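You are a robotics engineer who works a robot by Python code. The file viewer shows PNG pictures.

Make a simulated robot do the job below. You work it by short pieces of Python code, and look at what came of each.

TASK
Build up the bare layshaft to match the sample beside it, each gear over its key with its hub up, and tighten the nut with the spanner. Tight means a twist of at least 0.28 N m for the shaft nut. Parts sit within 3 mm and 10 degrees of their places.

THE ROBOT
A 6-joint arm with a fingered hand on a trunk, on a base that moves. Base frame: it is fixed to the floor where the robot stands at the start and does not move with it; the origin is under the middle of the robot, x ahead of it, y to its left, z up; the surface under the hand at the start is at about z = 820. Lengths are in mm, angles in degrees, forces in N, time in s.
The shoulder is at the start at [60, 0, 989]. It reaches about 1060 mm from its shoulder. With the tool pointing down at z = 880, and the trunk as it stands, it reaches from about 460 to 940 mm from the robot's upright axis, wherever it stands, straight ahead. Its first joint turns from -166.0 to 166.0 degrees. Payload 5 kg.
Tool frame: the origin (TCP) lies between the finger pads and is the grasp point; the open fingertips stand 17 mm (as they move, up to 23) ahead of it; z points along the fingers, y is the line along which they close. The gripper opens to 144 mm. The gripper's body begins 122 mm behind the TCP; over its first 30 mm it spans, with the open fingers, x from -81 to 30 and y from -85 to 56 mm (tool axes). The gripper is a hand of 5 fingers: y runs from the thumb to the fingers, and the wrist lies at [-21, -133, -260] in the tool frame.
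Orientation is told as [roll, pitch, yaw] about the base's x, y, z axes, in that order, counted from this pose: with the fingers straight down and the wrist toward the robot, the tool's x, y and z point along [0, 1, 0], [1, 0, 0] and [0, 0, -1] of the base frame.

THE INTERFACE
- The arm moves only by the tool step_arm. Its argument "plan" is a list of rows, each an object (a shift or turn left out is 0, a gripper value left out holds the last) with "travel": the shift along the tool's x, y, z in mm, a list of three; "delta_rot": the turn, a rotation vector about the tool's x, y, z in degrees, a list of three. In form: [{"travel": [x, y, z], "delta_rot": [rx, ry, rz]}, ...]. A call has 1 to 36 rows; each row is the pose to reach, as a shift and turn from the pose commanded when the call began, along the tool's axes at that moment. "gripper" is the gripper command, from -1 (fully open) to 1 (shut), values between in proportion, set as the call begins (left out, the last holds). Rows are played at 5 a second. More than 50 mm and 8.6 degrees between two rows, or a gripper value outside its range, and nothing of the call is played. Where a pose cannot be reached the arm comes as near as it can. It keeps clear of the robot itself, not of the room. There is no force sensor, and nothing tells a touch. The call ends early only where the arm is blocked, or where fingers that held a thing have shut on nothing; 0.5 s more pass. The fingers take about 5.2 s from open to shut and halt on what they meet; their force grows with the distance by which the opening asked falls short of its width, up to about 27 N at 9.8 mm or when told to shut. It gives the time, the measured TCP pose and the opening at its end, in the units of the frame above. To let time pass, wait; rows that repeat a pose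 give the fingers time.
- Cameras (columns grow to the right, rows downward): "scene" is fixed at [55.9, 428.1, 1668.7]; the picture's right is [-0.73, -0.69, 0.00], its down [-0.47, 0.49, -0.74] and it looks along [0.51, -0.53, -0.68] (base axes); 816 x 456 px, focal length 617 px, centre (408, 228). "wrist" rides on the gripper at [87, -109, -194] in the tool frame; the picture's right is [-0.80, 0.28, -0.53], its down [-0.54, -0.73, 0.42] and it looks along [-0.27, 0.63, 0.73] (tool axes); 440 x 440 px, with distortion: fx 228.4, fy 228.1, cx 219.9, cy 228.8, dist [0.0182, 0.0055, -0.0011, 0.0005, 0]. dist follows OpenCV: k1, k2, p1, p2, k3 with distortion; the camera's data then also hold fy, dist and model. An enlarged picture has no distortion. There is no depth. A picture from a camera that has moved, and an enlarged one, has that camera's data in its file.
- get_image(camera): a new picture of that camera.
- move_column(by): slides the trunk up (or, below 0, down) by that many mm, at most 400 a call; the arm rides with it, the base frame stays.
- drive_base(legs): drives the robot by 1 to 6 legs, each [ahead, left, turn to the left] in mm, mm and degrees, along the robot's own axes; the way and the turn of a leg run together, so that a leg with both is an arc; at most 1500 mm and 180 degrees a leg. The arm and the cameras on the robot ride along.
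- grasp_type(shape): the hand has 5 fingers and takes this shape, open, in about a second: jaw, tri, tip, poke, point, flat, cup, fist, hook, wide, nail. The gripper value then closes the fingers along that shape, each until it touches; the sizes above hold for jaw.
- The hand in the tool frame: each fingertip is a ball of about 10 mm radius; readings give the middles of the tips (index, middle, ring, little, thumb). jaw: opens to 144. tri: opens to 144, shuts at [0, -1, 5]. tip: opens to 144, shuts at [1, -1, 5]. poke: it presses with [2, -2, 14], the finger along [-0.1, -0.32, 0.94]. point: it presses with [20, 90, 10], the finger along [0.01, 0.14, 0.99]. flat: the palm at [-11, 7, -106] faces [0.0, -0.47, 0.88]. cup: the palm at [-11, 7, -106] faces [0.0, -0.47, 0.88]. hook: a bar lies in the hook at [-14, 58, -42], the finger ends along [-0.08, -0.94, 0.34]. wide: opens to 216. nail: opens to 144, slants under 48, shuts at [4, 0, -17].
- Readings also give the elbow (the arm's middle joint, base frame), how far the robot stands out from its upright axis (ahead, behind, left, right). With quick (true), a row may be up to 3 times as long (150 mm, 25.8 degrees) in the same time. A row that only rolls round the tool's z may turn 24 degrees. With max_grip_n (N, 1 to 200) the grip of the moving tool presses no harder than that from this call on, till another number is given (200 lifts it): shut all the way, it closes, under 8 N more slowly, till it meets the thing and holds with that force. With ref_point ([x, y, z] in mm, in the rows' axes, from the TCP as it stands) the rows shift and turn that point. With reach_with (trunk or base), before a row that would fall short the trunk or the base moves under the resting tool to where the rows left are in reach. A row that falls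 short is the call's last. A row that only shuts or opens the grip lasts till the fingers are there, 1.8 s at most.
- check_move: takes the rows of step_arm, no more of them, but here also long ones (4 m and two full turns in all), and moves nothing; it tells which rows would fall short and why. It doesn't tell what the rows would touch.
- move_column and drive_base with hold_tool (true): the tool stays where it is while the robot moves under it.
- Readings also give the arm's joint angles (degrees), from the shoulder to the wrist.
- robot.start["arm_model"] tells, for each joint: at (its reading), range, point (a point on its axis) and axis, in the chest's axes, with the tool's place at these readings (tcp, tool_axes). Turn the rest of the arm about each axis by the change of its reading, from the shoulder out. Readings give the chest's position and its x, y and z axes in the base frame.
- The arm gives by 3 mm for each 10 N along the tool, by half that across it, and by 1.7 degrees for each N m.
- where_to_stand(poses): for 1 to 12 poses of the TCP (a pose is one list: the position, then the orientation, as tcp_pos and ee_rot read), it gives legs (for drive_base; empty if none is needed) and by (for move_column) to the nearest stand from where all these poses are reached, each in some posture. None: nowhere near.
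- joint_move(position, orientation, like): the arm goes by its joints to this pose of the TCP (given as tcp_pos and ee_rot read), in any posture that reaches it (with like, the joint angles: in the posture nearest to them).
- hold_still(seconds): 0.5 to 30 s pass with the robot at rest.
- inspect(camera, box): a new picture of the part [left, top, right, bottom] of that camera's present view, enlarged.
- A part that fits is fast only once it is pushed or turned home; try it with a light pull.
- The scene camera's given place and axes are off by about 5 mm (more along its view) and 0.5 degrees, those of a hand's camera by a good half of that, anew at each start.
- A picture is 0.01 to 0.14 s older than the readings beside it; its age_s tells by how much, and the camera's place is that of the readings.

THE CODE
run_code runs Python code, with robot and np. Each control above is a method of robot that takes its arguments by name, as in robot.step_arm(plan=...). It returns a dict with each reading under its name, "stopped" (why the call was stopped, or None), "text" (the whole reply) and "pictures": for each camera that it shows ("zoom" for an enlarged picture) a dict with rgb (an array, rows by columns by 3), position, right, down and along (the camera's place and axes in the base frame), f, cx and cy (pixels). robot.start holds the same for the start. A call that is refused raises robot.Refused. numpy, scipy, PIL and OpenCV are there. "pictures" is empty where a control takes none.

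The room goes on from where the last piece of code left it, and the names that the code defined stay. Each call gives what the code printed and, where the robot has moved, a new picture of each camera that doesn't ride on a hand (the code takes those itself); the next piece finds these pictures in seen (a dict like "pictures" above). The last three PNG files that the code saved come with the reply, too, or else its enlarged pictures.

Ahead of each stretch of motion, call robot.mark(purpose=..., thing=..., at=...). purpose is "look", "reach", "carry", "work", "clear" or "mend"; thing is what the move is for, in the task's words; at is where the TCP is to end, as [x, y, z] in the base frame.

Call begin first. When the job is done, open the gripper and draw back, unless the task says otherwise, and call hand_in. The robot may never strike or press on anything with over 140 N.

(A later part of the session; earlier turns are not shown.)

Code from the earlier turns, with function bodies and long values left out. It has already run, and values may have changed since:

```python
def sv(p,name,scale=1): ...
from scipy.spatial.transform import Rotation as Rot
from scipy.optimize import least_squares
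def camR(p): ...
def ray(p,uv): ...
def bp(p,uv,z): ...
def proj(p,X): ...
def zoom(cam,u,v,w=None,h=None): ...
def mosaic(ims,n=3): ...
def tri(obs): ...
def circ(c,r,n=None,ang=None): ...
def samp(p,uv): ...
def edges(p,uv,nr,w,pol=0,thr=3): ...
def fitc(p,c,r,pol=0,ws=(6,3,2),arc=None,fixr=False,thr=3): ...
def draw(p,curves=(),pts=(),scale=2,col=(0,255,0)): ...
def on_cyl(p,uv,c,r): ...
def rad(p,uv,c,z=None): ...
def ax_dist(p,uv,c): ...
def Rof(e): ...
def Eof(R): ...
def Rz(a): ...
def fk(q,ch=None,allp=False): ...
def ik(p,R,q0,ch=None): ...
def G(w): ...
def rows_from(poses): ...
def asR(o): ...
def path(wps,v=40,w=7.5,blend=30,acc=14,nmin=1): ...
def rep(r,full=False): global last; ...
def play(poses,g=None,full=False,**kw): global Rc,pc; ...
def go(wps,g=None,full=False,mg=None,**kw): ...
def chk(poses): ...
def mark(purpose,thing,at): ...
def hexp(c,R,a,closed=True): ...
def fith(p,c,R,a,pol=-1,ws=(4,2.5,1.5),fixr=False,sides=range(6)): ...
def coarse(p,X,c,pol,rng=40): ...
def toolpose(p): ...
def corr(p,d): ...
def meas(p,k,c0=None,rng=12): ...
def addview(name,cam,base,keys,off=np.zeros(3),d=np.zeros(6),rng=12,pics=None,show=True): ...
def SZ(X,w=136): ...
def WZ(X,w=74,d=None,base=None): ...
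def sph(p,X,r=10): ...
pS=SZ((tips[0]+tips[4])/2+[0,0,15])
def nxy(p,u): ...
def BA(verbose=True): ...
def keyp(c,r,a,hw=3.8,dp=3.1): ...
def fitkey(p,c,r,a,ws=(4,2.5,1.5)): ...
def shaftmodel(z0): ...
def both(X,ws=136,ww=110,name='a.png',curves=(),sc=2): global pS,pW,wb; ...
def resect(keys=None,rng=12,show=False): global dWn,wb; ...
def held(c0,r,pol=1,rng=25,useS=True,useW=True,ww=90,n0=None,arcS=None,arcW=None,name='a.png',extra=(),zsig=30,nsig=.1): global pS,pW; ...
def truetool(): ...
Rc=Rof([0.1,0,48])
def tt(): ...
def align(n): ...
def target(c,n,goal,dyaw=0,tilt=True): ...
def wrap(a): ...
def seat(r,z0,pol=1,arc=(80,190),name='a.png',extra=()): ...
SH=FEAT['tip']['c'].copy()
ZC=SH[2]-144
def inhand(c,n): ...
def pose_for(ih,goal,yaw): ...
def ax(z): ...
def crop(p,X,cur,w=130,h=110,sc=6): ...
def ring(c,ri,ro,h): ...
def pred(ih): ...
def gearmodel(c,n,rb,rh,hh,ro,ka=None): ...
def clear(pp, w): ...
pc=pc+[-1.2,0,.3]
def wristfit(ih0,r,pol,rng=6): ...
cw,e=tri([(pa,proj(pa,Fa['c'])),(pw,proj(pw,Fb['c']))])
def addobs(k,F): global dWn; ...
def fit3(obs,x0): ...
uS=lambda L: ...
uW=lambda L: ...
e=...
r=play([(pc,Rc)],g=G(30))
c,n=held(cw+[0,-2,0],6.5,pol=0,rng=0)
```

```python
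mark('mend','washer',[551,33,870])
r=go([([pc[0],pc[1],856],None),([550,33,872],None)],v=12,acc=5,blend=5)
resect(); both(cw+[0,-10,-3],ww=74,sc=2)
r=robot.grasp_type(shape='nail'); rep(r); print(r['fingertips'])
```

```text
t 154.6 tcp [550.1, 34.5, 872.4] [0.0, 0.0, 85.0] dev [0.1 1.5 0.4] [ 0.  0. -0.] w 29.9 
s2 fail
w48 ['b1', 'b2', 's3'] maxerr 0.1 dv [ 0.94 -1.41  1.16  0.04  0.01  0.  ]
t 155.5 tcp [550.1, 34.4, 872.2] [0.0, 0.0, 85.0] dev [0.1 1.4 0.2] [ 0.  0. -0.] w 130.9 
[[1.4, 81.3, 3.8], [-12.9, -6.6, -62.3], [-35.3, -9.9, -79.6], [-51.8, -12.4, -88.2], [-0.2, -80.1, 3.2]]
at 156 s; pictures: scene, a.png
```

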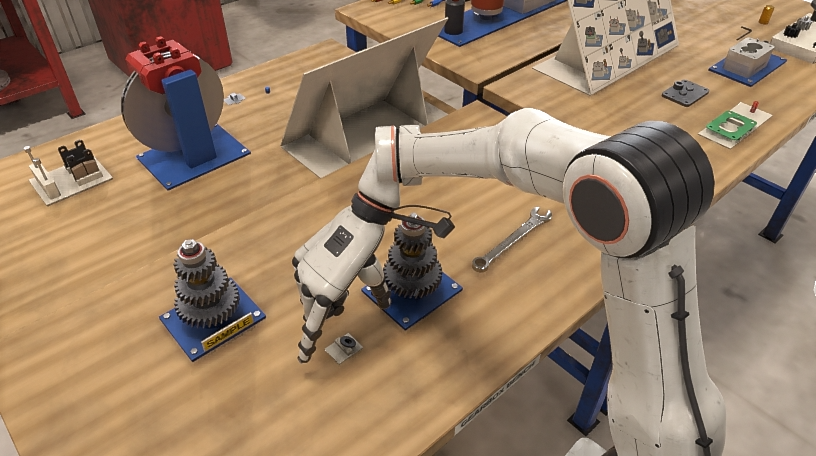

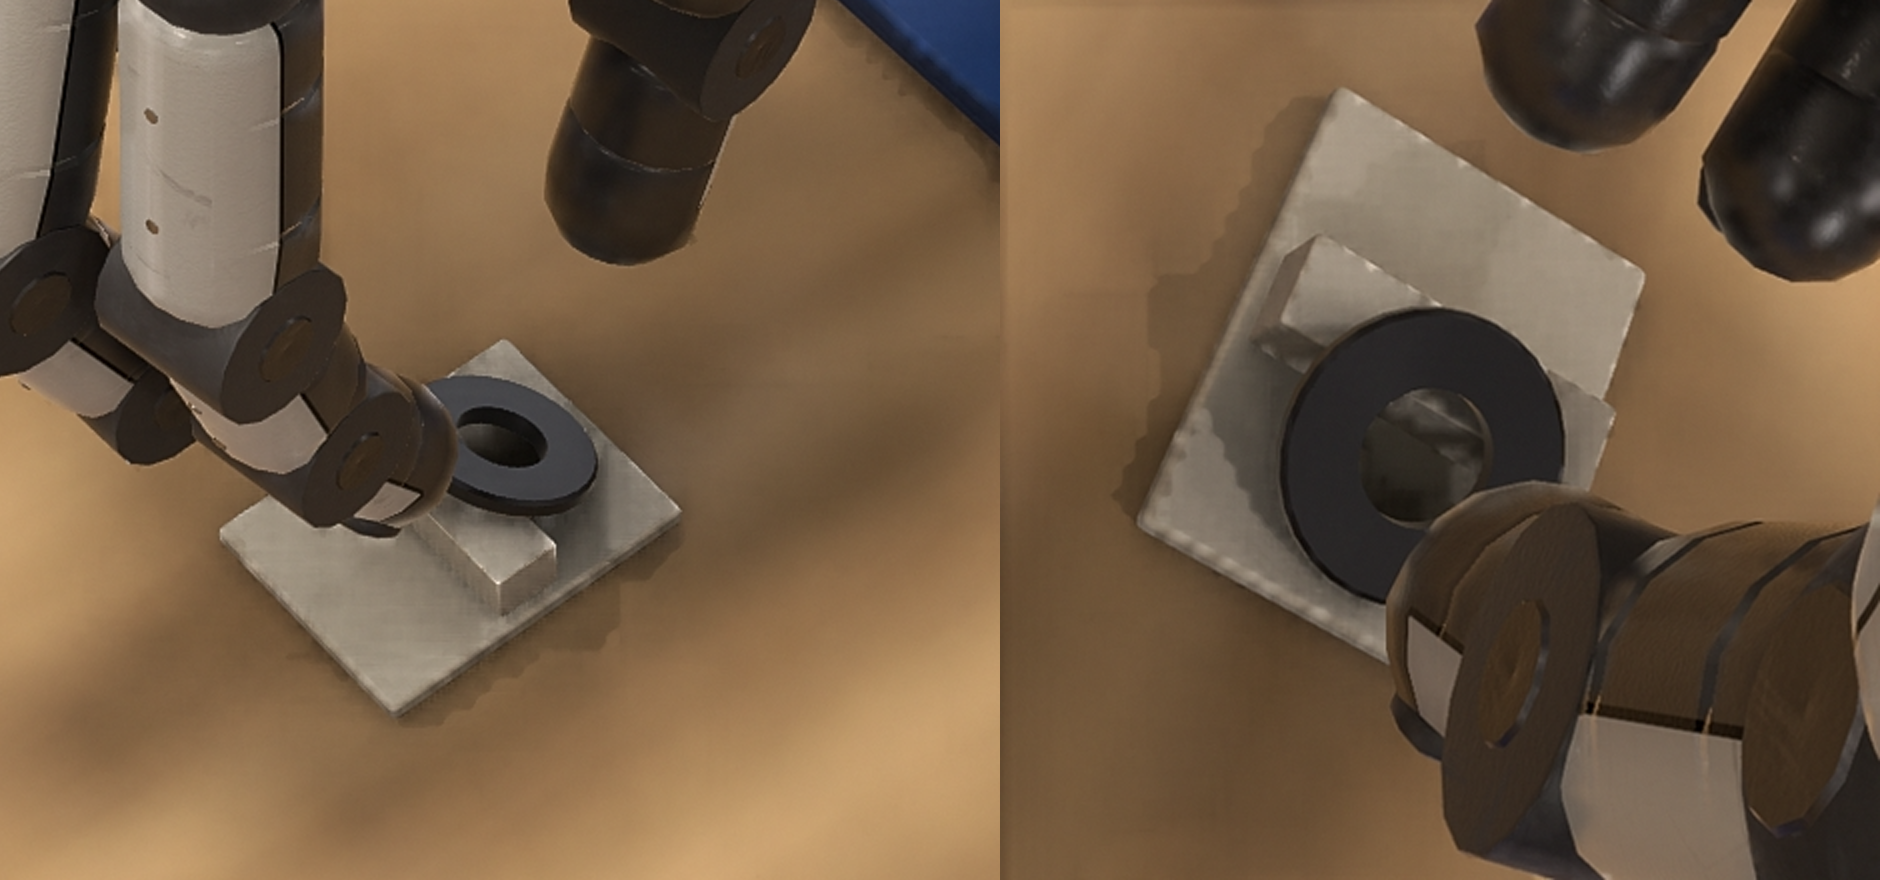

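```python
c,n,e=fit3([(pS,uS([(459,420),(480,407),(520,415),(546,448),(520,467),(480,457)]),6.5,0),(pS,uS([(430,382),(470,376),(550,400),(598,455)]),13.7,-.4),(pW,uW([(1360,450),(1380,405),(1425,388),(1470,405),(1492,450),(1390,512)]),6.5,0),(pW,uW([(1430,309),(1520,350),(1564,445),(1340,340)]),13.7,-.5)],np.r_[cw+[0,-8,-3],0,-.5])
print(c,c-cw,np.degrees(np.arcsin(n[:2])),e.round(1)); cw2,nw2=c,n
r=play([(pc,Rc)],g=G(38),max_grip_n=200)
if r['grip_width']>45: r=play([(pc,Rc)],g=G(38))
print(r['fingertips'])
resect(); tp,tR=tt(); tips=tp+np.array(r['fingertips'])@tR.T
both(tp,ww=110,sc=2)
```

```text
[550.81  30.6  829.82] [  0.04 -11.32  -4.18] [ -5.23 -27.13] [ 0.7  0.3  0.  -0.8 -0.9  0.3  0.4 -0.2 -0.   0.1  0.4  0.6 -0.  -0.5 -0.4 -0.1  0.1 -0.7 -0.3  0.6]
t 160.2 tcp [550.1, 34.4, 872.2] [0.0, 0.0, 85.0] dev [0.1 1.4 0.2] [ 0.  0. -0.] w 38.0 
[[2.5, 29.8, -15.9], [-11.2, -5.1, -67.1], [-35.2, -9.8, -77.2], [-50.7, -12.2, -88.3], [2.2, -30.4, -16.7]]
w49 ['b1', 'b2', 's3'] maxerr 0.05 dv [ 1.47 -1.2   1.    0.04  0.    0.01]
true [550.91  33.36 870.83] [ 0.02  0.   84.96] true-cmd [ 0.91  0.36 -1.17] [-0.    0.02 -0.04]
at 160 s; pictures: scene, a.png
```

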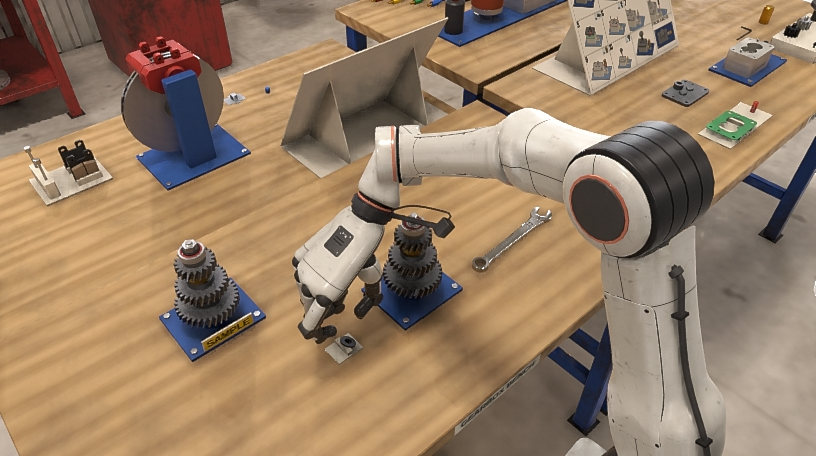

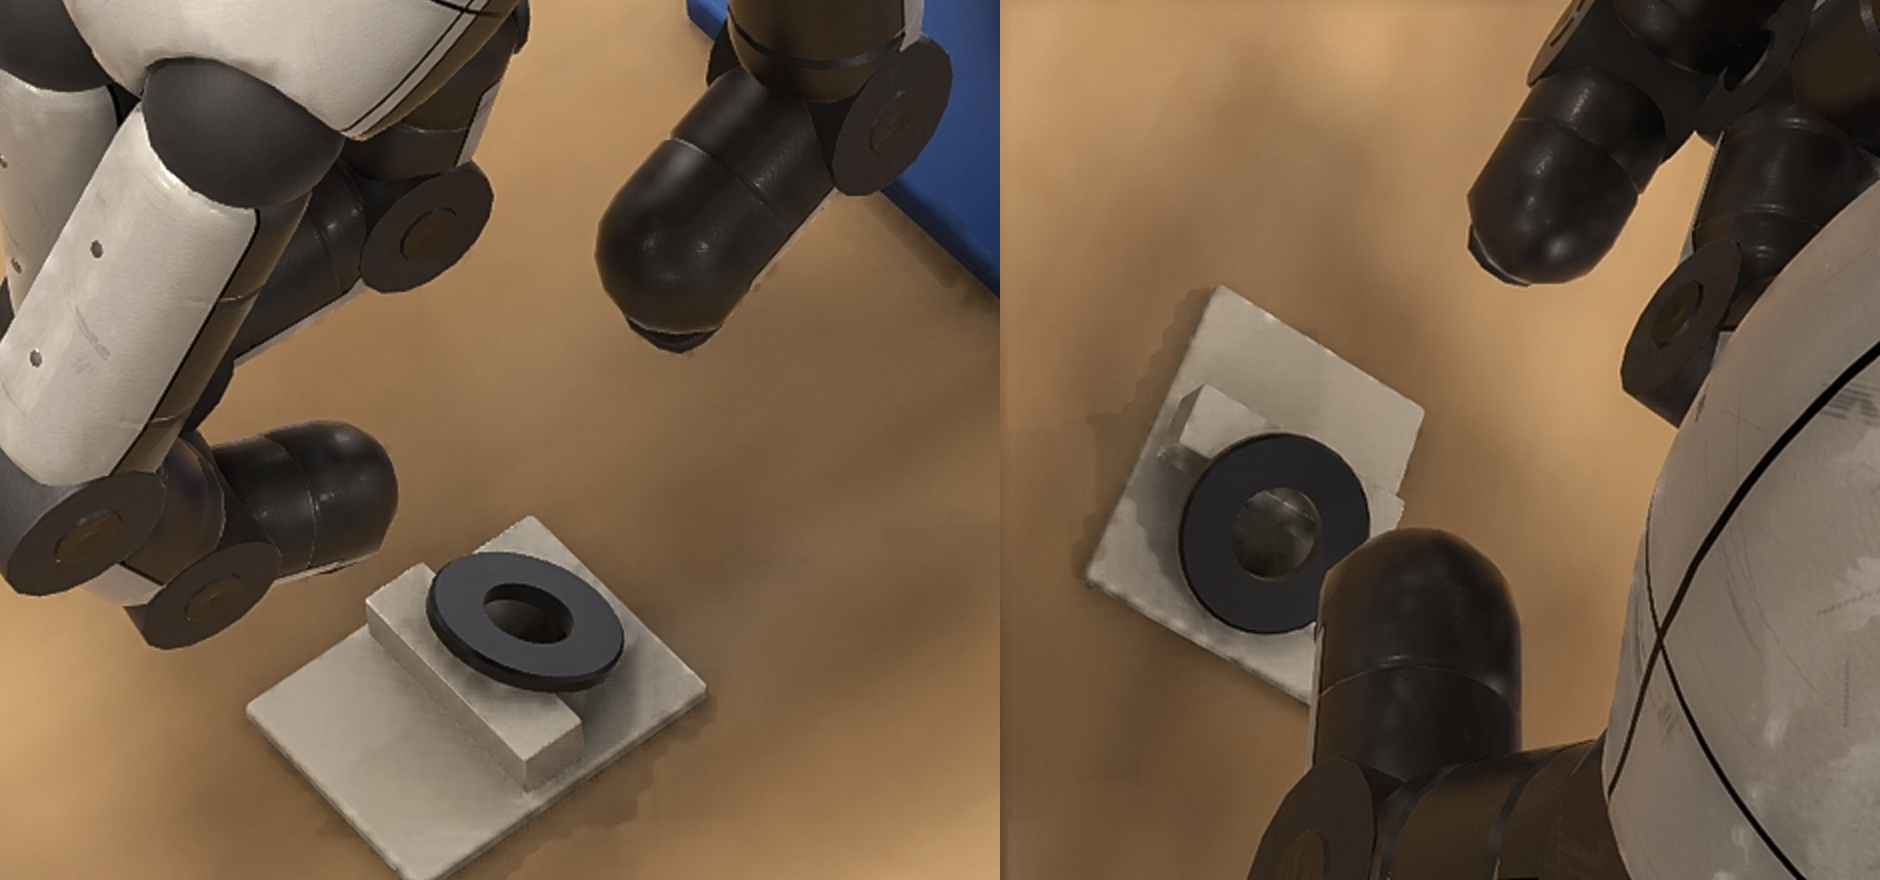

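```python
def on_toolx(p,uv,x):
    d=tR.T@ray(p,uv)[0]; o=tR.T@(p['position']-tp); return o+d*(x-o[0])/d[0]
print('thumb nail',on_toolx(pS,uS((668,349)),3.5),'ball',on_toolx(pS,uS((668,258)),3),'IP',on_toolx(pS,uS((895,125)),15),on_toolx(pS,uS((895,125)),18))
print('index nail',on_toolx(pW,uW((1494,273)),2.5),'ball',on_toolx(pW,uW((1548,205)),2.5),on_toolx(pS,uS((334,487)),2.5),'DIP',on_toolx(pS,uS((210,597)),14),'PIP',on_toolx(pS,uS((85,537)),15))
c,n=held(cw2,6.5,pol=0,rng=0,name=None,nsig=10)
def fitwash(c,n,pics):
    x=np.r_[c,n[:2]/n[2]]
    for w in (4,3,2,2):
        n=np.r_[x[3:5],1]; n/=np.linalg.norm(n); obs=[]
        for p in pics:
            ang=np.linspace(0,2*np.pi,120,endpoint=False); v=p['position']-x[:3]; rad_=circ([0,0,0],1,n,ang); fr=rad_@v/np.linalg.norm(v)
            for sel,dz in ((fr<-.02,-.5),(fr>.02,-2.5)):
                cc=x[:3]+n*dz; uv=proj(p,circ(cc,13.9,n,ang[sel])); nr=proj(p,circ(cc,14,n,ang[sel]))-uv; nr/=np.linalg.norm(nr,axis=1)[:,None]
                e,ok=edges(p,uv,nr,w,1,thr=8); obs.append((p['position'],ray(p,e[ok]),dz))
        def f(x):
            n=np.r_[x[3:5],1]; n=n/np.linalg.norm(n); res=[]
            for o,d,dz in obs:
                cc=x[:3]+n*dz; Y=o+d*(((cc-o)@n)/(d@n))[:,None]; res.append(np.linalg.norm(Y-cc,axis=1)-13.9)
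            return np.concatenate(res)
        s=least_squares(f,x,loss='soft_l1',f_scale=.1); x=s.x
    n=np.r_[x[3:5],1]; n/=np.linalg.norm(n); print('washer',x[:3],np.degrees(np.arcsin(n[:2])),len(s.fun),np.median(np.abs(s.fun)).round(3)); return x[:3],n
cw2,nw2=fitwash(cw2,nw2,[pS,pW]); print(asR(85).T@(cw2-cw),asR(85).T@nw2)
sv(np.hstack([draw(pS,[circ(cw2,13.7,nw2),circ(cw2,6.5,nw2)])[16:896,316:1316],draw(pW,[circ(cw2,13.7,nw2),circ(cw2,6.5,nw2)])]),'a.png')
```

```text
thumb nail [  3.5  -25.97  -1.17] ball [  3.   -27.4  -18.67] IP [ 15.   -57.39 -33.1 ] [ 18.   -55.04 -37.52]
index nail [ 2.5  22.86 -4.81] ball [  2.5   30.11 -14.08] [  2.5   27.94 -16.08] DIP [ 14.    54.9  -27.65] PIP [ 15.    71.54 -55.21]
centre [550.91  31.79 829.8 ] tilt deg [-2.92 12.56] n [27, 63] inl 47 | in tool [-0.15 -1.57 41.04] [ 3.93 11.96]
washer [550.51  31.7  831.8 ] [ -2.18 -26.08] 205 0.061
[ -0.62 -10.21   2.19] [-0.   -0.44 -0.9 ]
at 160 s; pictures: a.png
```

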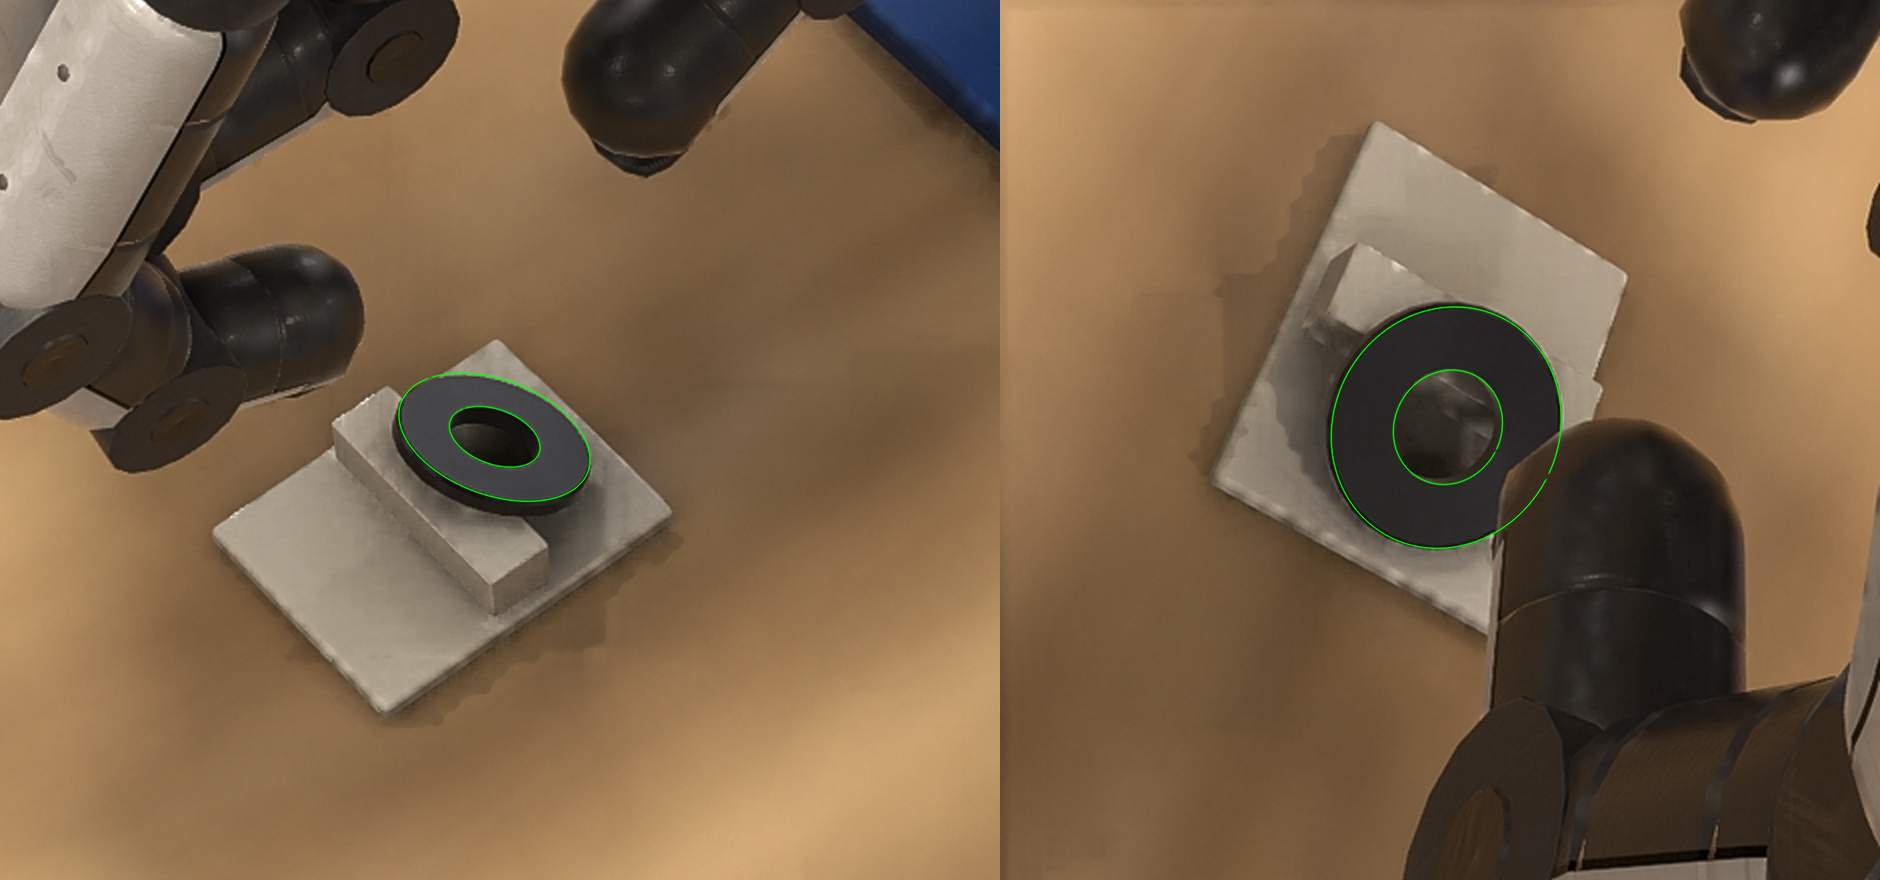

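```python
def Rx(a): return Rot.from_euler('x',a,degrees=True).as_matrix()
def Ry(a): return Rot.from_euler('y',a,degrees=True).as_matrix()
def clear(pp,w,show=True):
    H=[[13,w/2+10,5,13],[-13,w/2+10,5,13],[0,-w/2-11,4,13],[13,w/2+35,-50,13],[-13,w/2+32,-45,13],[0,-w/2-35,-30,15],[-35,10,-60,13],[-60,10,-65,13],[87,-109,-194,25],[0,-50,-95,30],[-21,-91,-204,45],[-21,-112,-232,45],[-21,-133,-260,45],[0,-65,-165,30],[-45,-65,-165,30]]; H=np.array(H,float); out=[]
    for p,R in pp:
        X=p+H[:,:3]@R.T; m=1e9
        for cc in (SH[:2],np.array([762,154.])):
            d=np.linalg.norm(X[:,:2]-cc,axis=1)
            for r_,zt_ in [(6,1004),(20,986),(32,964),(42,918),(53,876)]:
                m=min(m,(np.hypot(np.clip(d-r_,0,None),np.clip(X[:,2]-zt_,0,None))-H[:,3]).min())
        out.append(m)
    print('clear',np.round(out))
Rw=asR(45)@Rx(-15); Cb=cw2-3*nw2; tw=Cb-Rw@np.array([3.3,-.3,-5.4]); print(tw,Eof(Rw))
mark('mend','washer',tw)
pp=path([(tw+[0,0,30],asR(52)@Rx(-8)),(tw+[0,0,11],Rw)],v=25,acc=7,blend=10); chk(pp); clear(pp,30)
r=play(pp,g=G(23)); print(r['fingertips'])
resect(); tp,tR=tt(); both(Cb+[0,0,8],ww=74,sc=2); sv(crop(pS,Cb+[0,0,8],[],300,220,5),'b.png')
```

```text
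[554.15  31.88 823.97] [ -0. -15.  45.]
rows 10 ik err 0.0 max dq 8.2 end [  18.    8.    0.  130.   64.   54. -139.]
clear [50. 46. 40. 35. 30. 24. 20. 14. 11. 11.]
t 162.5 tcp [554.0, 31.3, 835.0] [0.1, -15.0, 45.0] dev [-0.1 -0.6  0. ] [0.1 0.1 0. ] w 24.0 
[[3.5, 22.1, -15.7], [-11.2, -5.1, -67.1], [-35.2, -9.8, -77.2], [-51.4, -12.3, -87.1], [3.1, -22.6, -18.3]]
w50 ['b1', 'b2', 's1'] maxerr 0.09 dv [-0.09 -1.24  0.1  -0.04 -0.02 -0.11]
true [554.88  32.   834.54] [  0.17 -14.9   45.04] true-cmd [ 0.73  0.12 -0.43] [0.04 0.18 0.08]
at 163 s; pictures: scene, a.png, b.png
```

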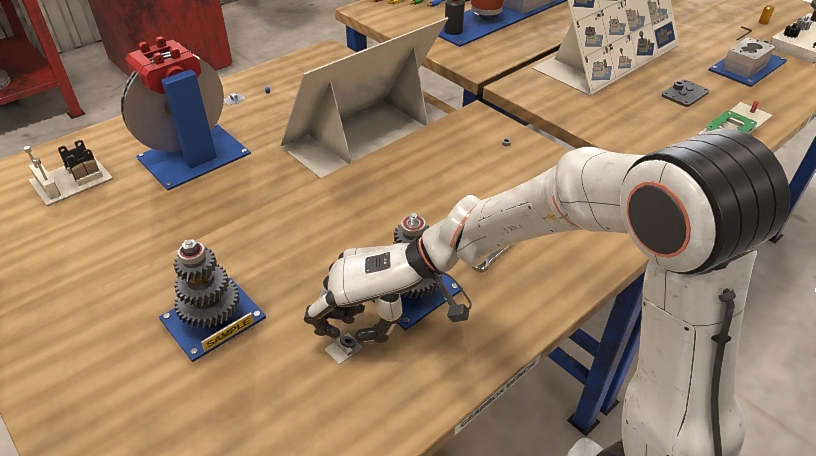

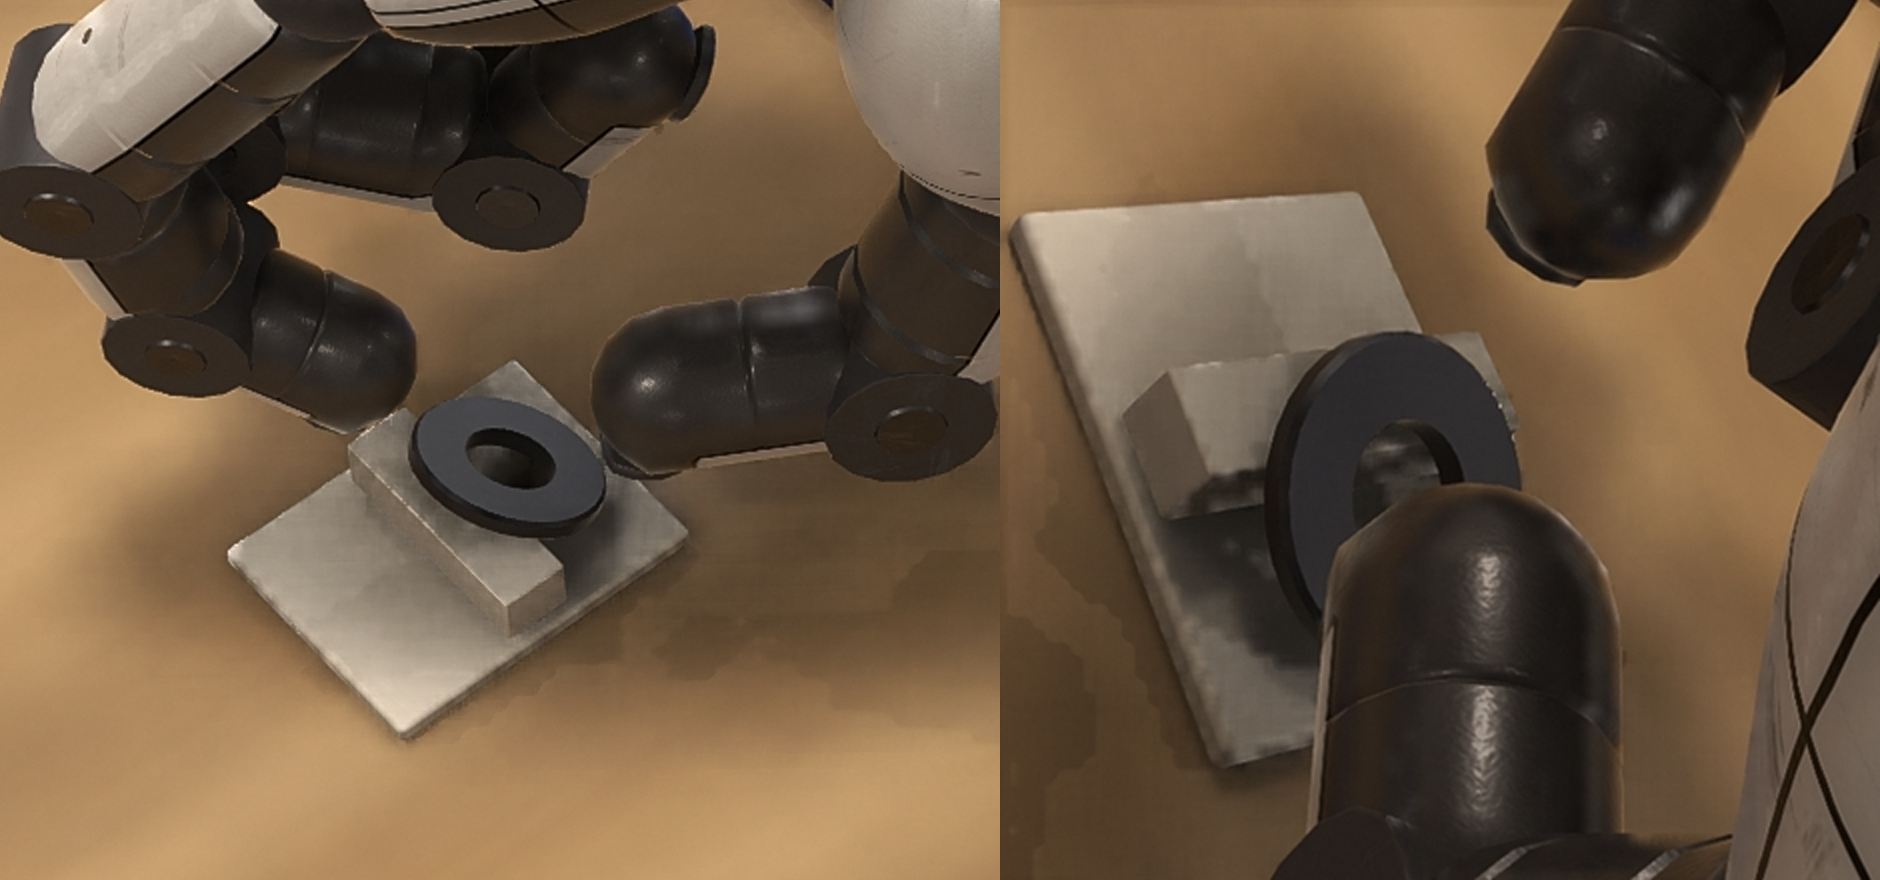

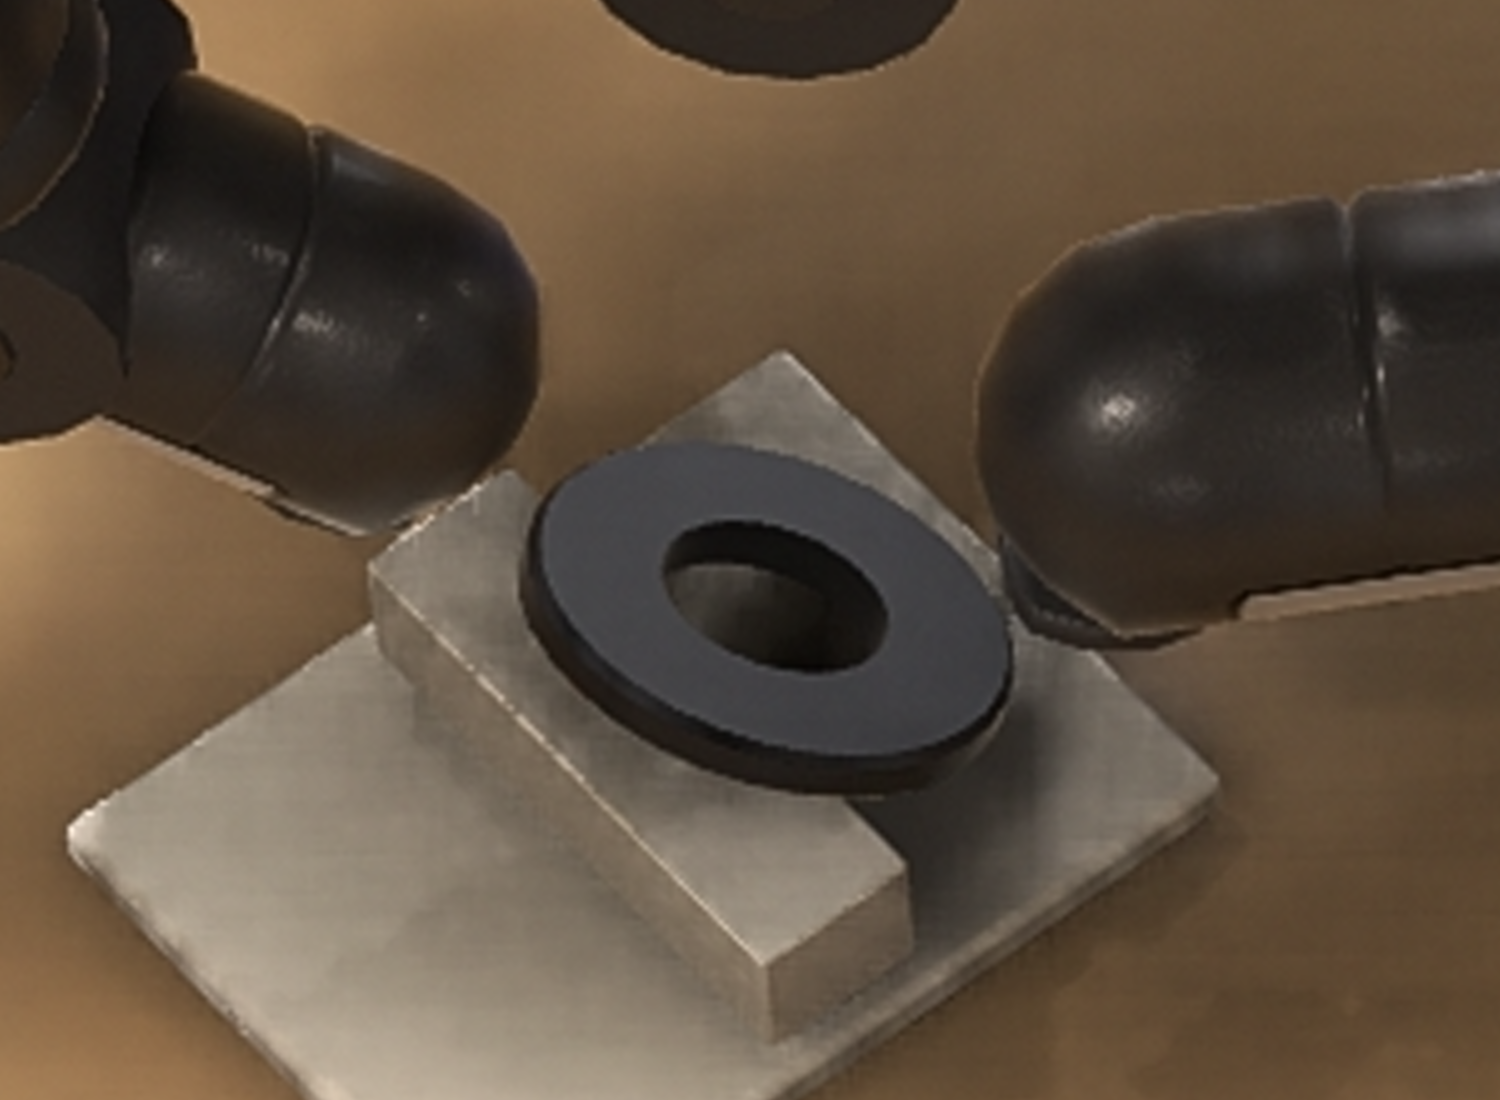

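```python
tn=on_toolx(pS,uS((610,461)),4); inn=on_toolx(pW,uW((1525,269)),3.5); tb=on_toolx(pS,uS((668,392)),3.1); ib=on_toolx(pS,uS((351,363)),3.3)
ib2=tri([(pS,uS((351,363))),(pW,uW((1603,163)))])[0]
print('thumb nail',tn,'ball',tb,'index nail',inn,'ball',ib,tR.T@(ib2-tp))
B=Rz(85).T
for nm,v in (('tn',tn),('in',inn)): X=tp+tR@v; print(nm,X,'ridge coords (along y, -x)',(B@(X-cw))[:2],'from Cb',Rz(45).T@(X-Cb))
H=np.array([[-35,10,-60,13],[-60,10,-65,13],[0,-50,-95,30],[-21,-91,-204,45],[-21,-112,-232,45],[-21,-133,-260,45],[0,-65,-165,30],[-45,-65,-165,30]],float)
for h in H: X=tp+tR@h[:3]-[0,0,11]; print(h,X.round(0),np.hypot(*(X-SH)[:2]).round(0))
sv(draw(SZ(ax(990),200),[circ(ax(986),20),circ(ax(1004),5)]),'a.png')
```

```text
thumb nail [  4.   -17.07  -2.05] ball [  3.1  -21.79 -17.58] index nail [ 3.5  14.28 -7.67] ball [  3.3   21.38 -14.57] [  4.03  21.7  -16.16]
tn [540.02  22.78 832.14] ridge coords (along y, -x) [-20.01   9.05] from Cb [-14.74   0.25   3.03]
in [560.77  42.83 845.64] ridge coords (along y, -x) [ 1.77 -9.88] from Cb [14.11 -0.24 16.53]
[-35.  10. -60.  13.] [576.   3. 884.] 134.0
[-60.  10. -65.  13.] [593. -15. 889.] 120.0
[  0. -50. -95.  30.] [504. -20. 902.] 121.0
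[ -21.  -91. -204.   45.] [471. -83. 997.] 97.0
[ -21. -112. -232.   45.] [ 452. -102. 1019.] 108.0
[ -21. -133. -260.   45.] [ 432. -122. 1041.] 124.0
[   0.  -65. -165.   30.] [481. -43. 966.] 114.0
[ -45.  -65. -165.   30.] [513. -75. 966.] 70.0
at 163 s; pictures: a.png
```

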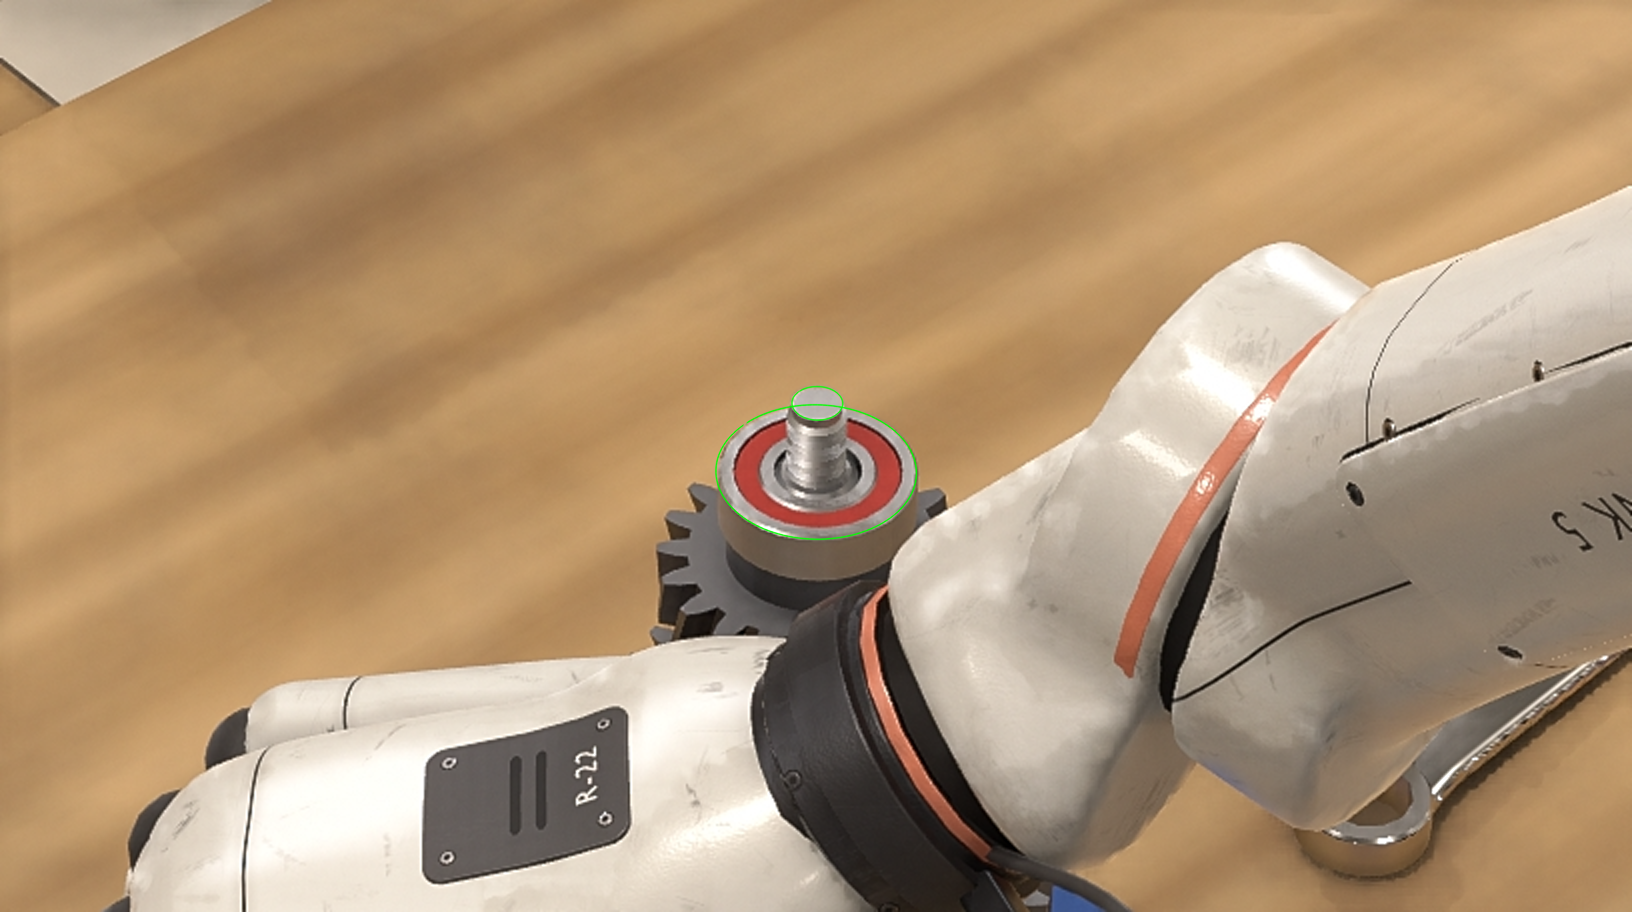

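```python
Rw=asR(41)@Rx(-12); tw=Cb-Rw@np.array([3.6,-.3,-5.4])-asR(41)[:,1]*.7-(tp-pc)*[1,1,0]
tw[2]=822-(Rw@np.array([4,-18.5,-3.5]))[2]-1.0; print(tw)
pp=path([(tw+[0,0,8],Rw),(tw,Rw)],v=6,w=2.5,acc=2,blend=2); clear(pp,30)
r=play(pp,g=G(27.5)); print(r['fingertips'])
resect(); tp,tR=tt(); both(Cb+[0,0,3],ww=74,sc=2)
```

```text
[552.8   30.65 821.42]
clear [11. 13. 15. 17. 17. 16. 16.]
t 164.1 tcp [554.0, 31.0, 821.8] [-0.2, -12.0, 41.1] dev [1.2 0.4 0.4] [-0.1 -0.1  0.1] w 26.3 
[[3.5, 23.5, -16.0], [-11.2, -5.1, -67.1], [-35.2, -9.8, -77.2], [-51.4, -12.3, -87.1], [2.7, -25.0, -18.0]]
w51 ['b1', 'b2', 's1'] maxerr 0.05 dv [-0.05 -1.25  0.15  0.01  0.04 -0.05]
true [553.76  31.79 821.18] [ -0.05 -12.04  41.23] true-cmd [ 0.97  1.15 -0.24] [-0.01 -0.06  0.22]
at 164 s; pictures: scene, a.png
```

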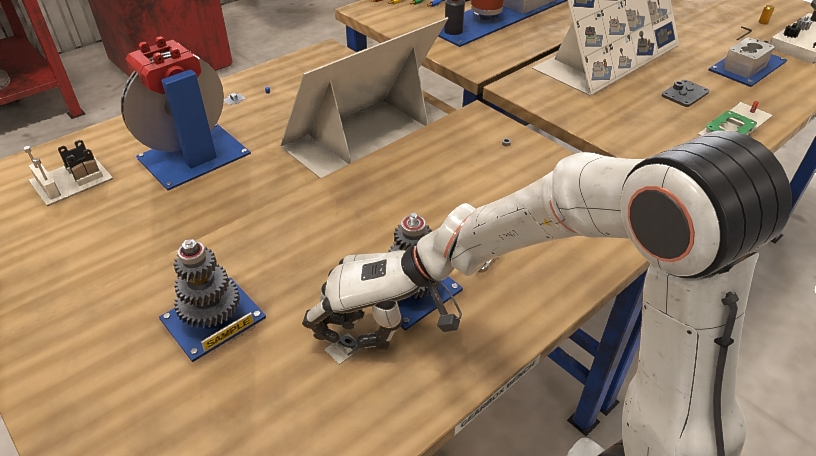

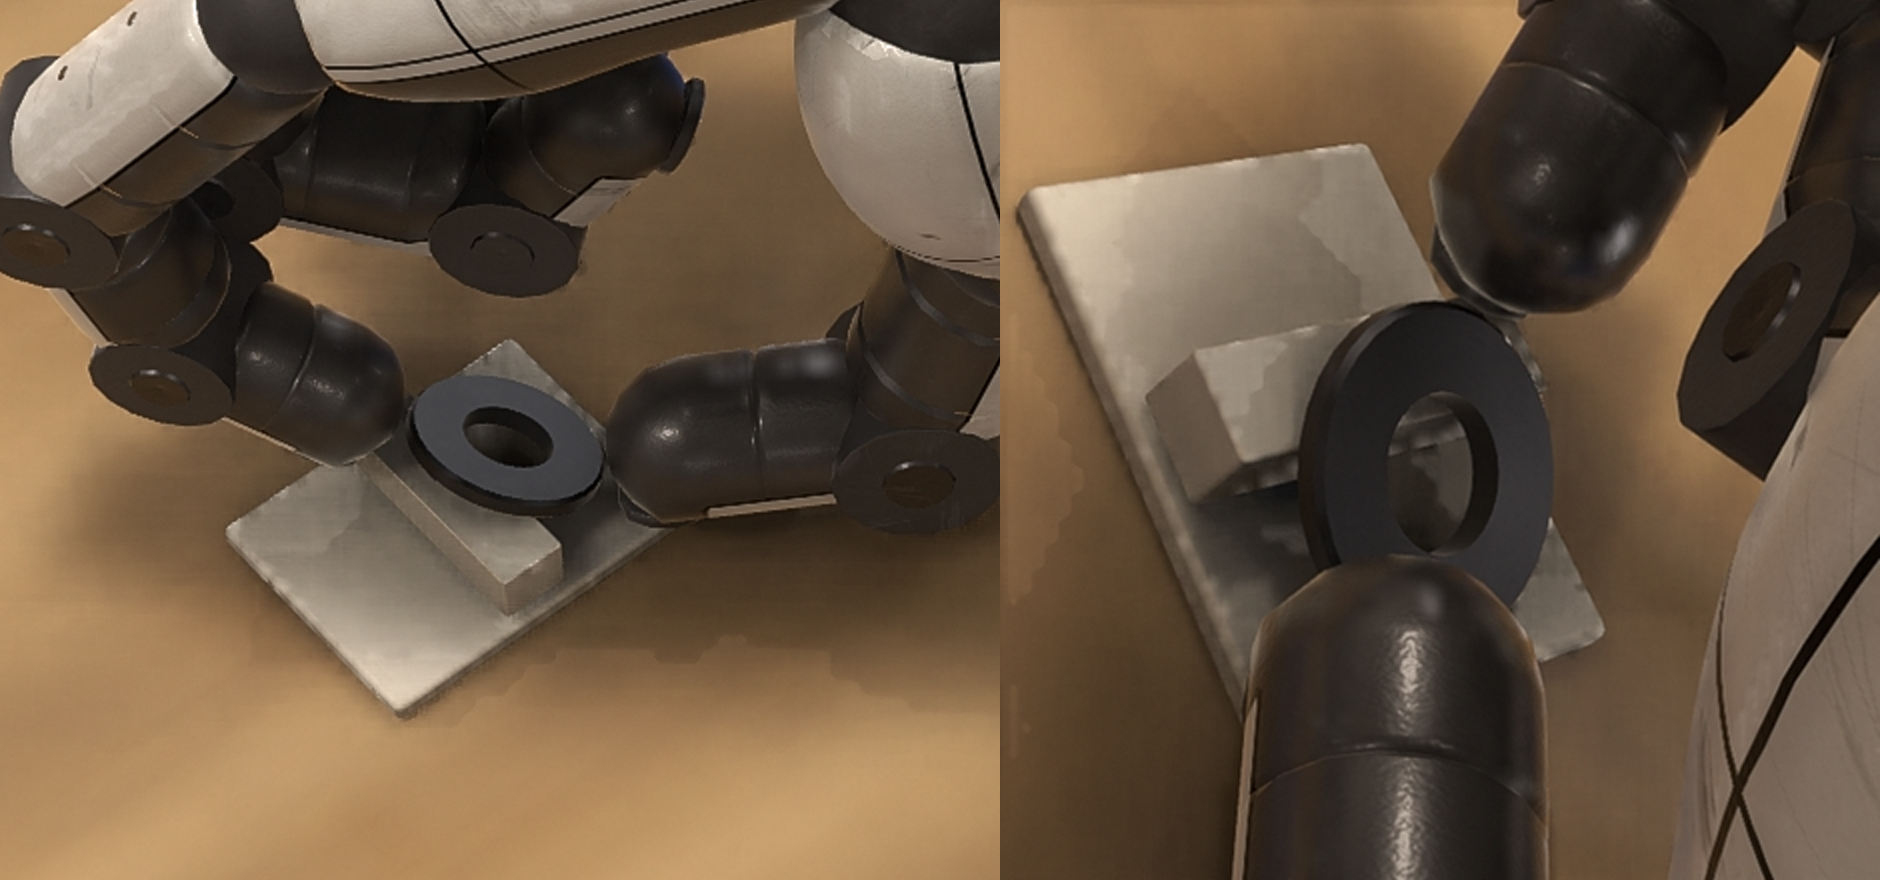

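```python
r=play([(pc+[0,0,-.7],Rc)]*7,g=1,max_grip_n=5); print(r['fingertips'])
resect(); tp,tR=tt(); both(Cb+[0,0,3],ww=74,sc=2)
```

```text
t 166.1 tcp [554.0, 30.6, 821.9] [-0.2, -12.1, 41.1] dev [ 1.2 -0.   1.2] [-0.1 -0.2  0.1] w 21.2 
[[3.5, 19.7, -17.0], [-11.9, -4.3, -80.7], [-35.2, -7.3, -90.7], [-51.6, -8.8, -98.0], [2.7, -20.7, -18.9]]
w52 ['b1', 'b2', 's1'] maxerr 0.09 dv [ 0.18 -0.94  0.94 -0.03  0.02 -0.06]
true [553.37  31.34 820.91] [ -0.08 -12.11  41.27] true-cmd [0.58 0.69 0.18] [ 0.01 -0.13  0.25]
at 166 s; pictures: scene, a.png
```

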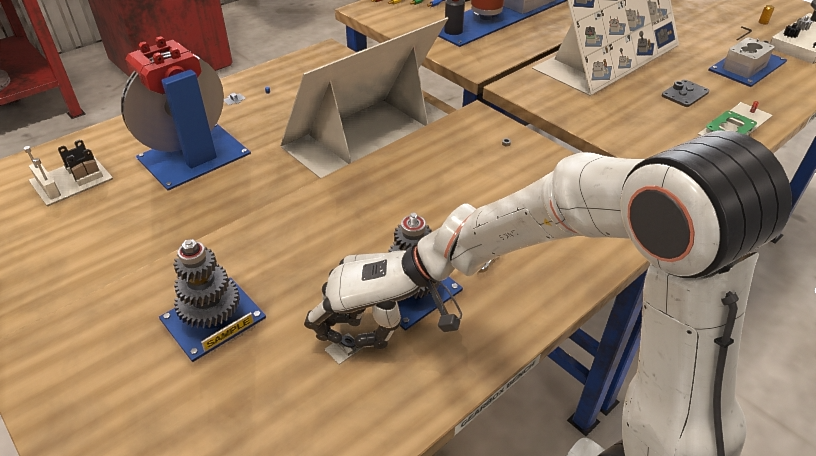

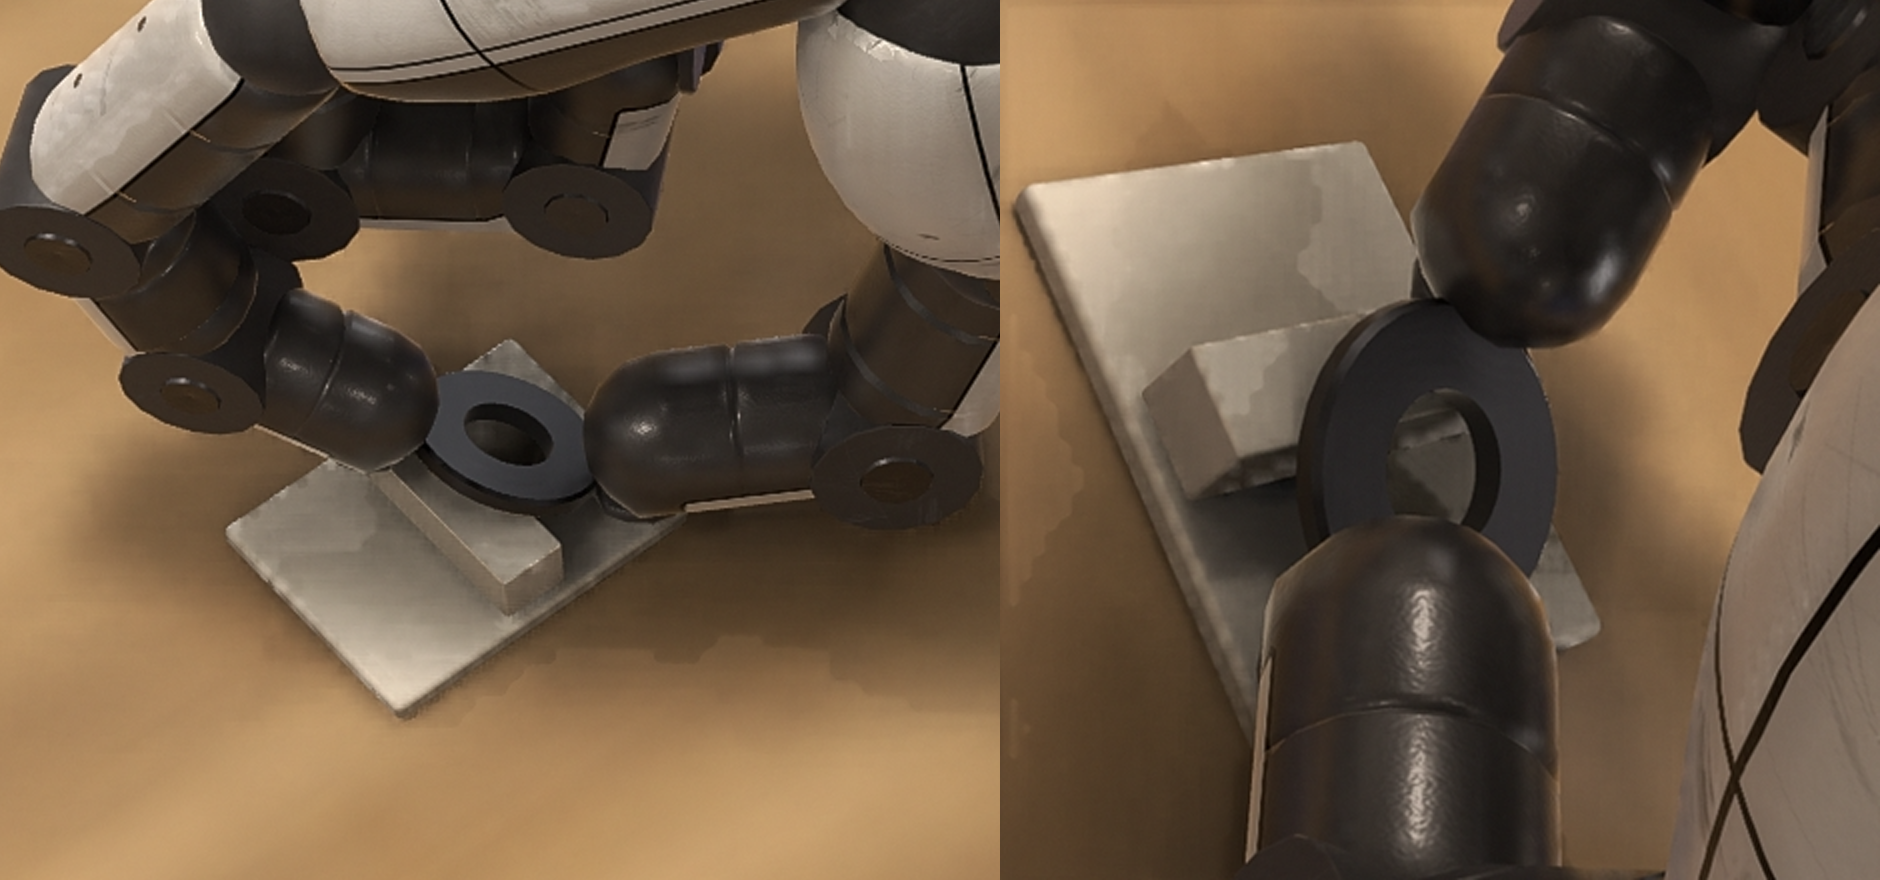

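```python
c,n=fitwash(cw2,nw2,[pS,pW])
r=play([(pc,Rc)]*2); print(r['fingertips'])
resect(); tp,tR=tt(); pS=SZ(Cb); pW=WZ(Cb,74,d=dWn,base=wb); c,n=fitwash(c,n,[pS,pW]); print(inhand(c,n))
r=go([(pc+[0,0,6],None)],v=2,acc=1); print(r['fingertips'])
resect(); tp,tR=tt(); both(Cb+[0,0,7],ww=74,sc=2)
```

```text
washer [550.65  30.88 831.11] [ -4.01 -26.5 ] 115 0.085
t 166.6 tcp [554.0, 30.5, 821.9] [-0.2, -12.1, 41.1] dev [ 1.2 -0.1  1.2] [-0.1 -0.2  0.1] w 21.2 
[[3.5, 19.7, -17.0], [-11.9, -4.3, -80.7], [-35.2, -7.3, -90.7], [-51.7, -8.8, -98.8], [2.7, -20.7, -18.9]]
w53 ['b1', 'b2', 's1'] maxerr 0.08 dv [ 0.18 -0.91  0.98 -0.03  0.03 -0.06]
true [553.39  31.31 820.86] [ -0.08 -12.11  41.27] true-cmd [0.59 0.66 0.14] [ 0.01 -0.13  0.25]
washer [550.65  31.39 831.95] [ -3.86 -26.71] 116 0.044
(array([  1.85,   0.36, -11.27]), array([-0.29, -0.15, -0.94]))
t 168.2 tcp [552.2, 31.1, 827.0] [-0.2, -12.1, 41.2] dev [-0.6  0.5  0.3] [-0.1 -0.2  0.2] w 20.5 
[[3.5, 19.7, -17.0], [-11.9, -4.3, -80.7], [-35.2, -7.3, -90.7], [-51.7, -8.8, -98.8], [2.7, -20.7, -18.9]]
w54 ['b1', 's1'] maxerr 0.01 dv [-1.39 -0.62  1.5   0.11 -0.09  0.05]
true [553.26  31.04 825.78] [  0.02 -11.97  41.24] true-cmd [ 0.47  0.39 -0.94] [-0.    0.03  0.25]
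at 168 s; pictures: scene, a.png
```

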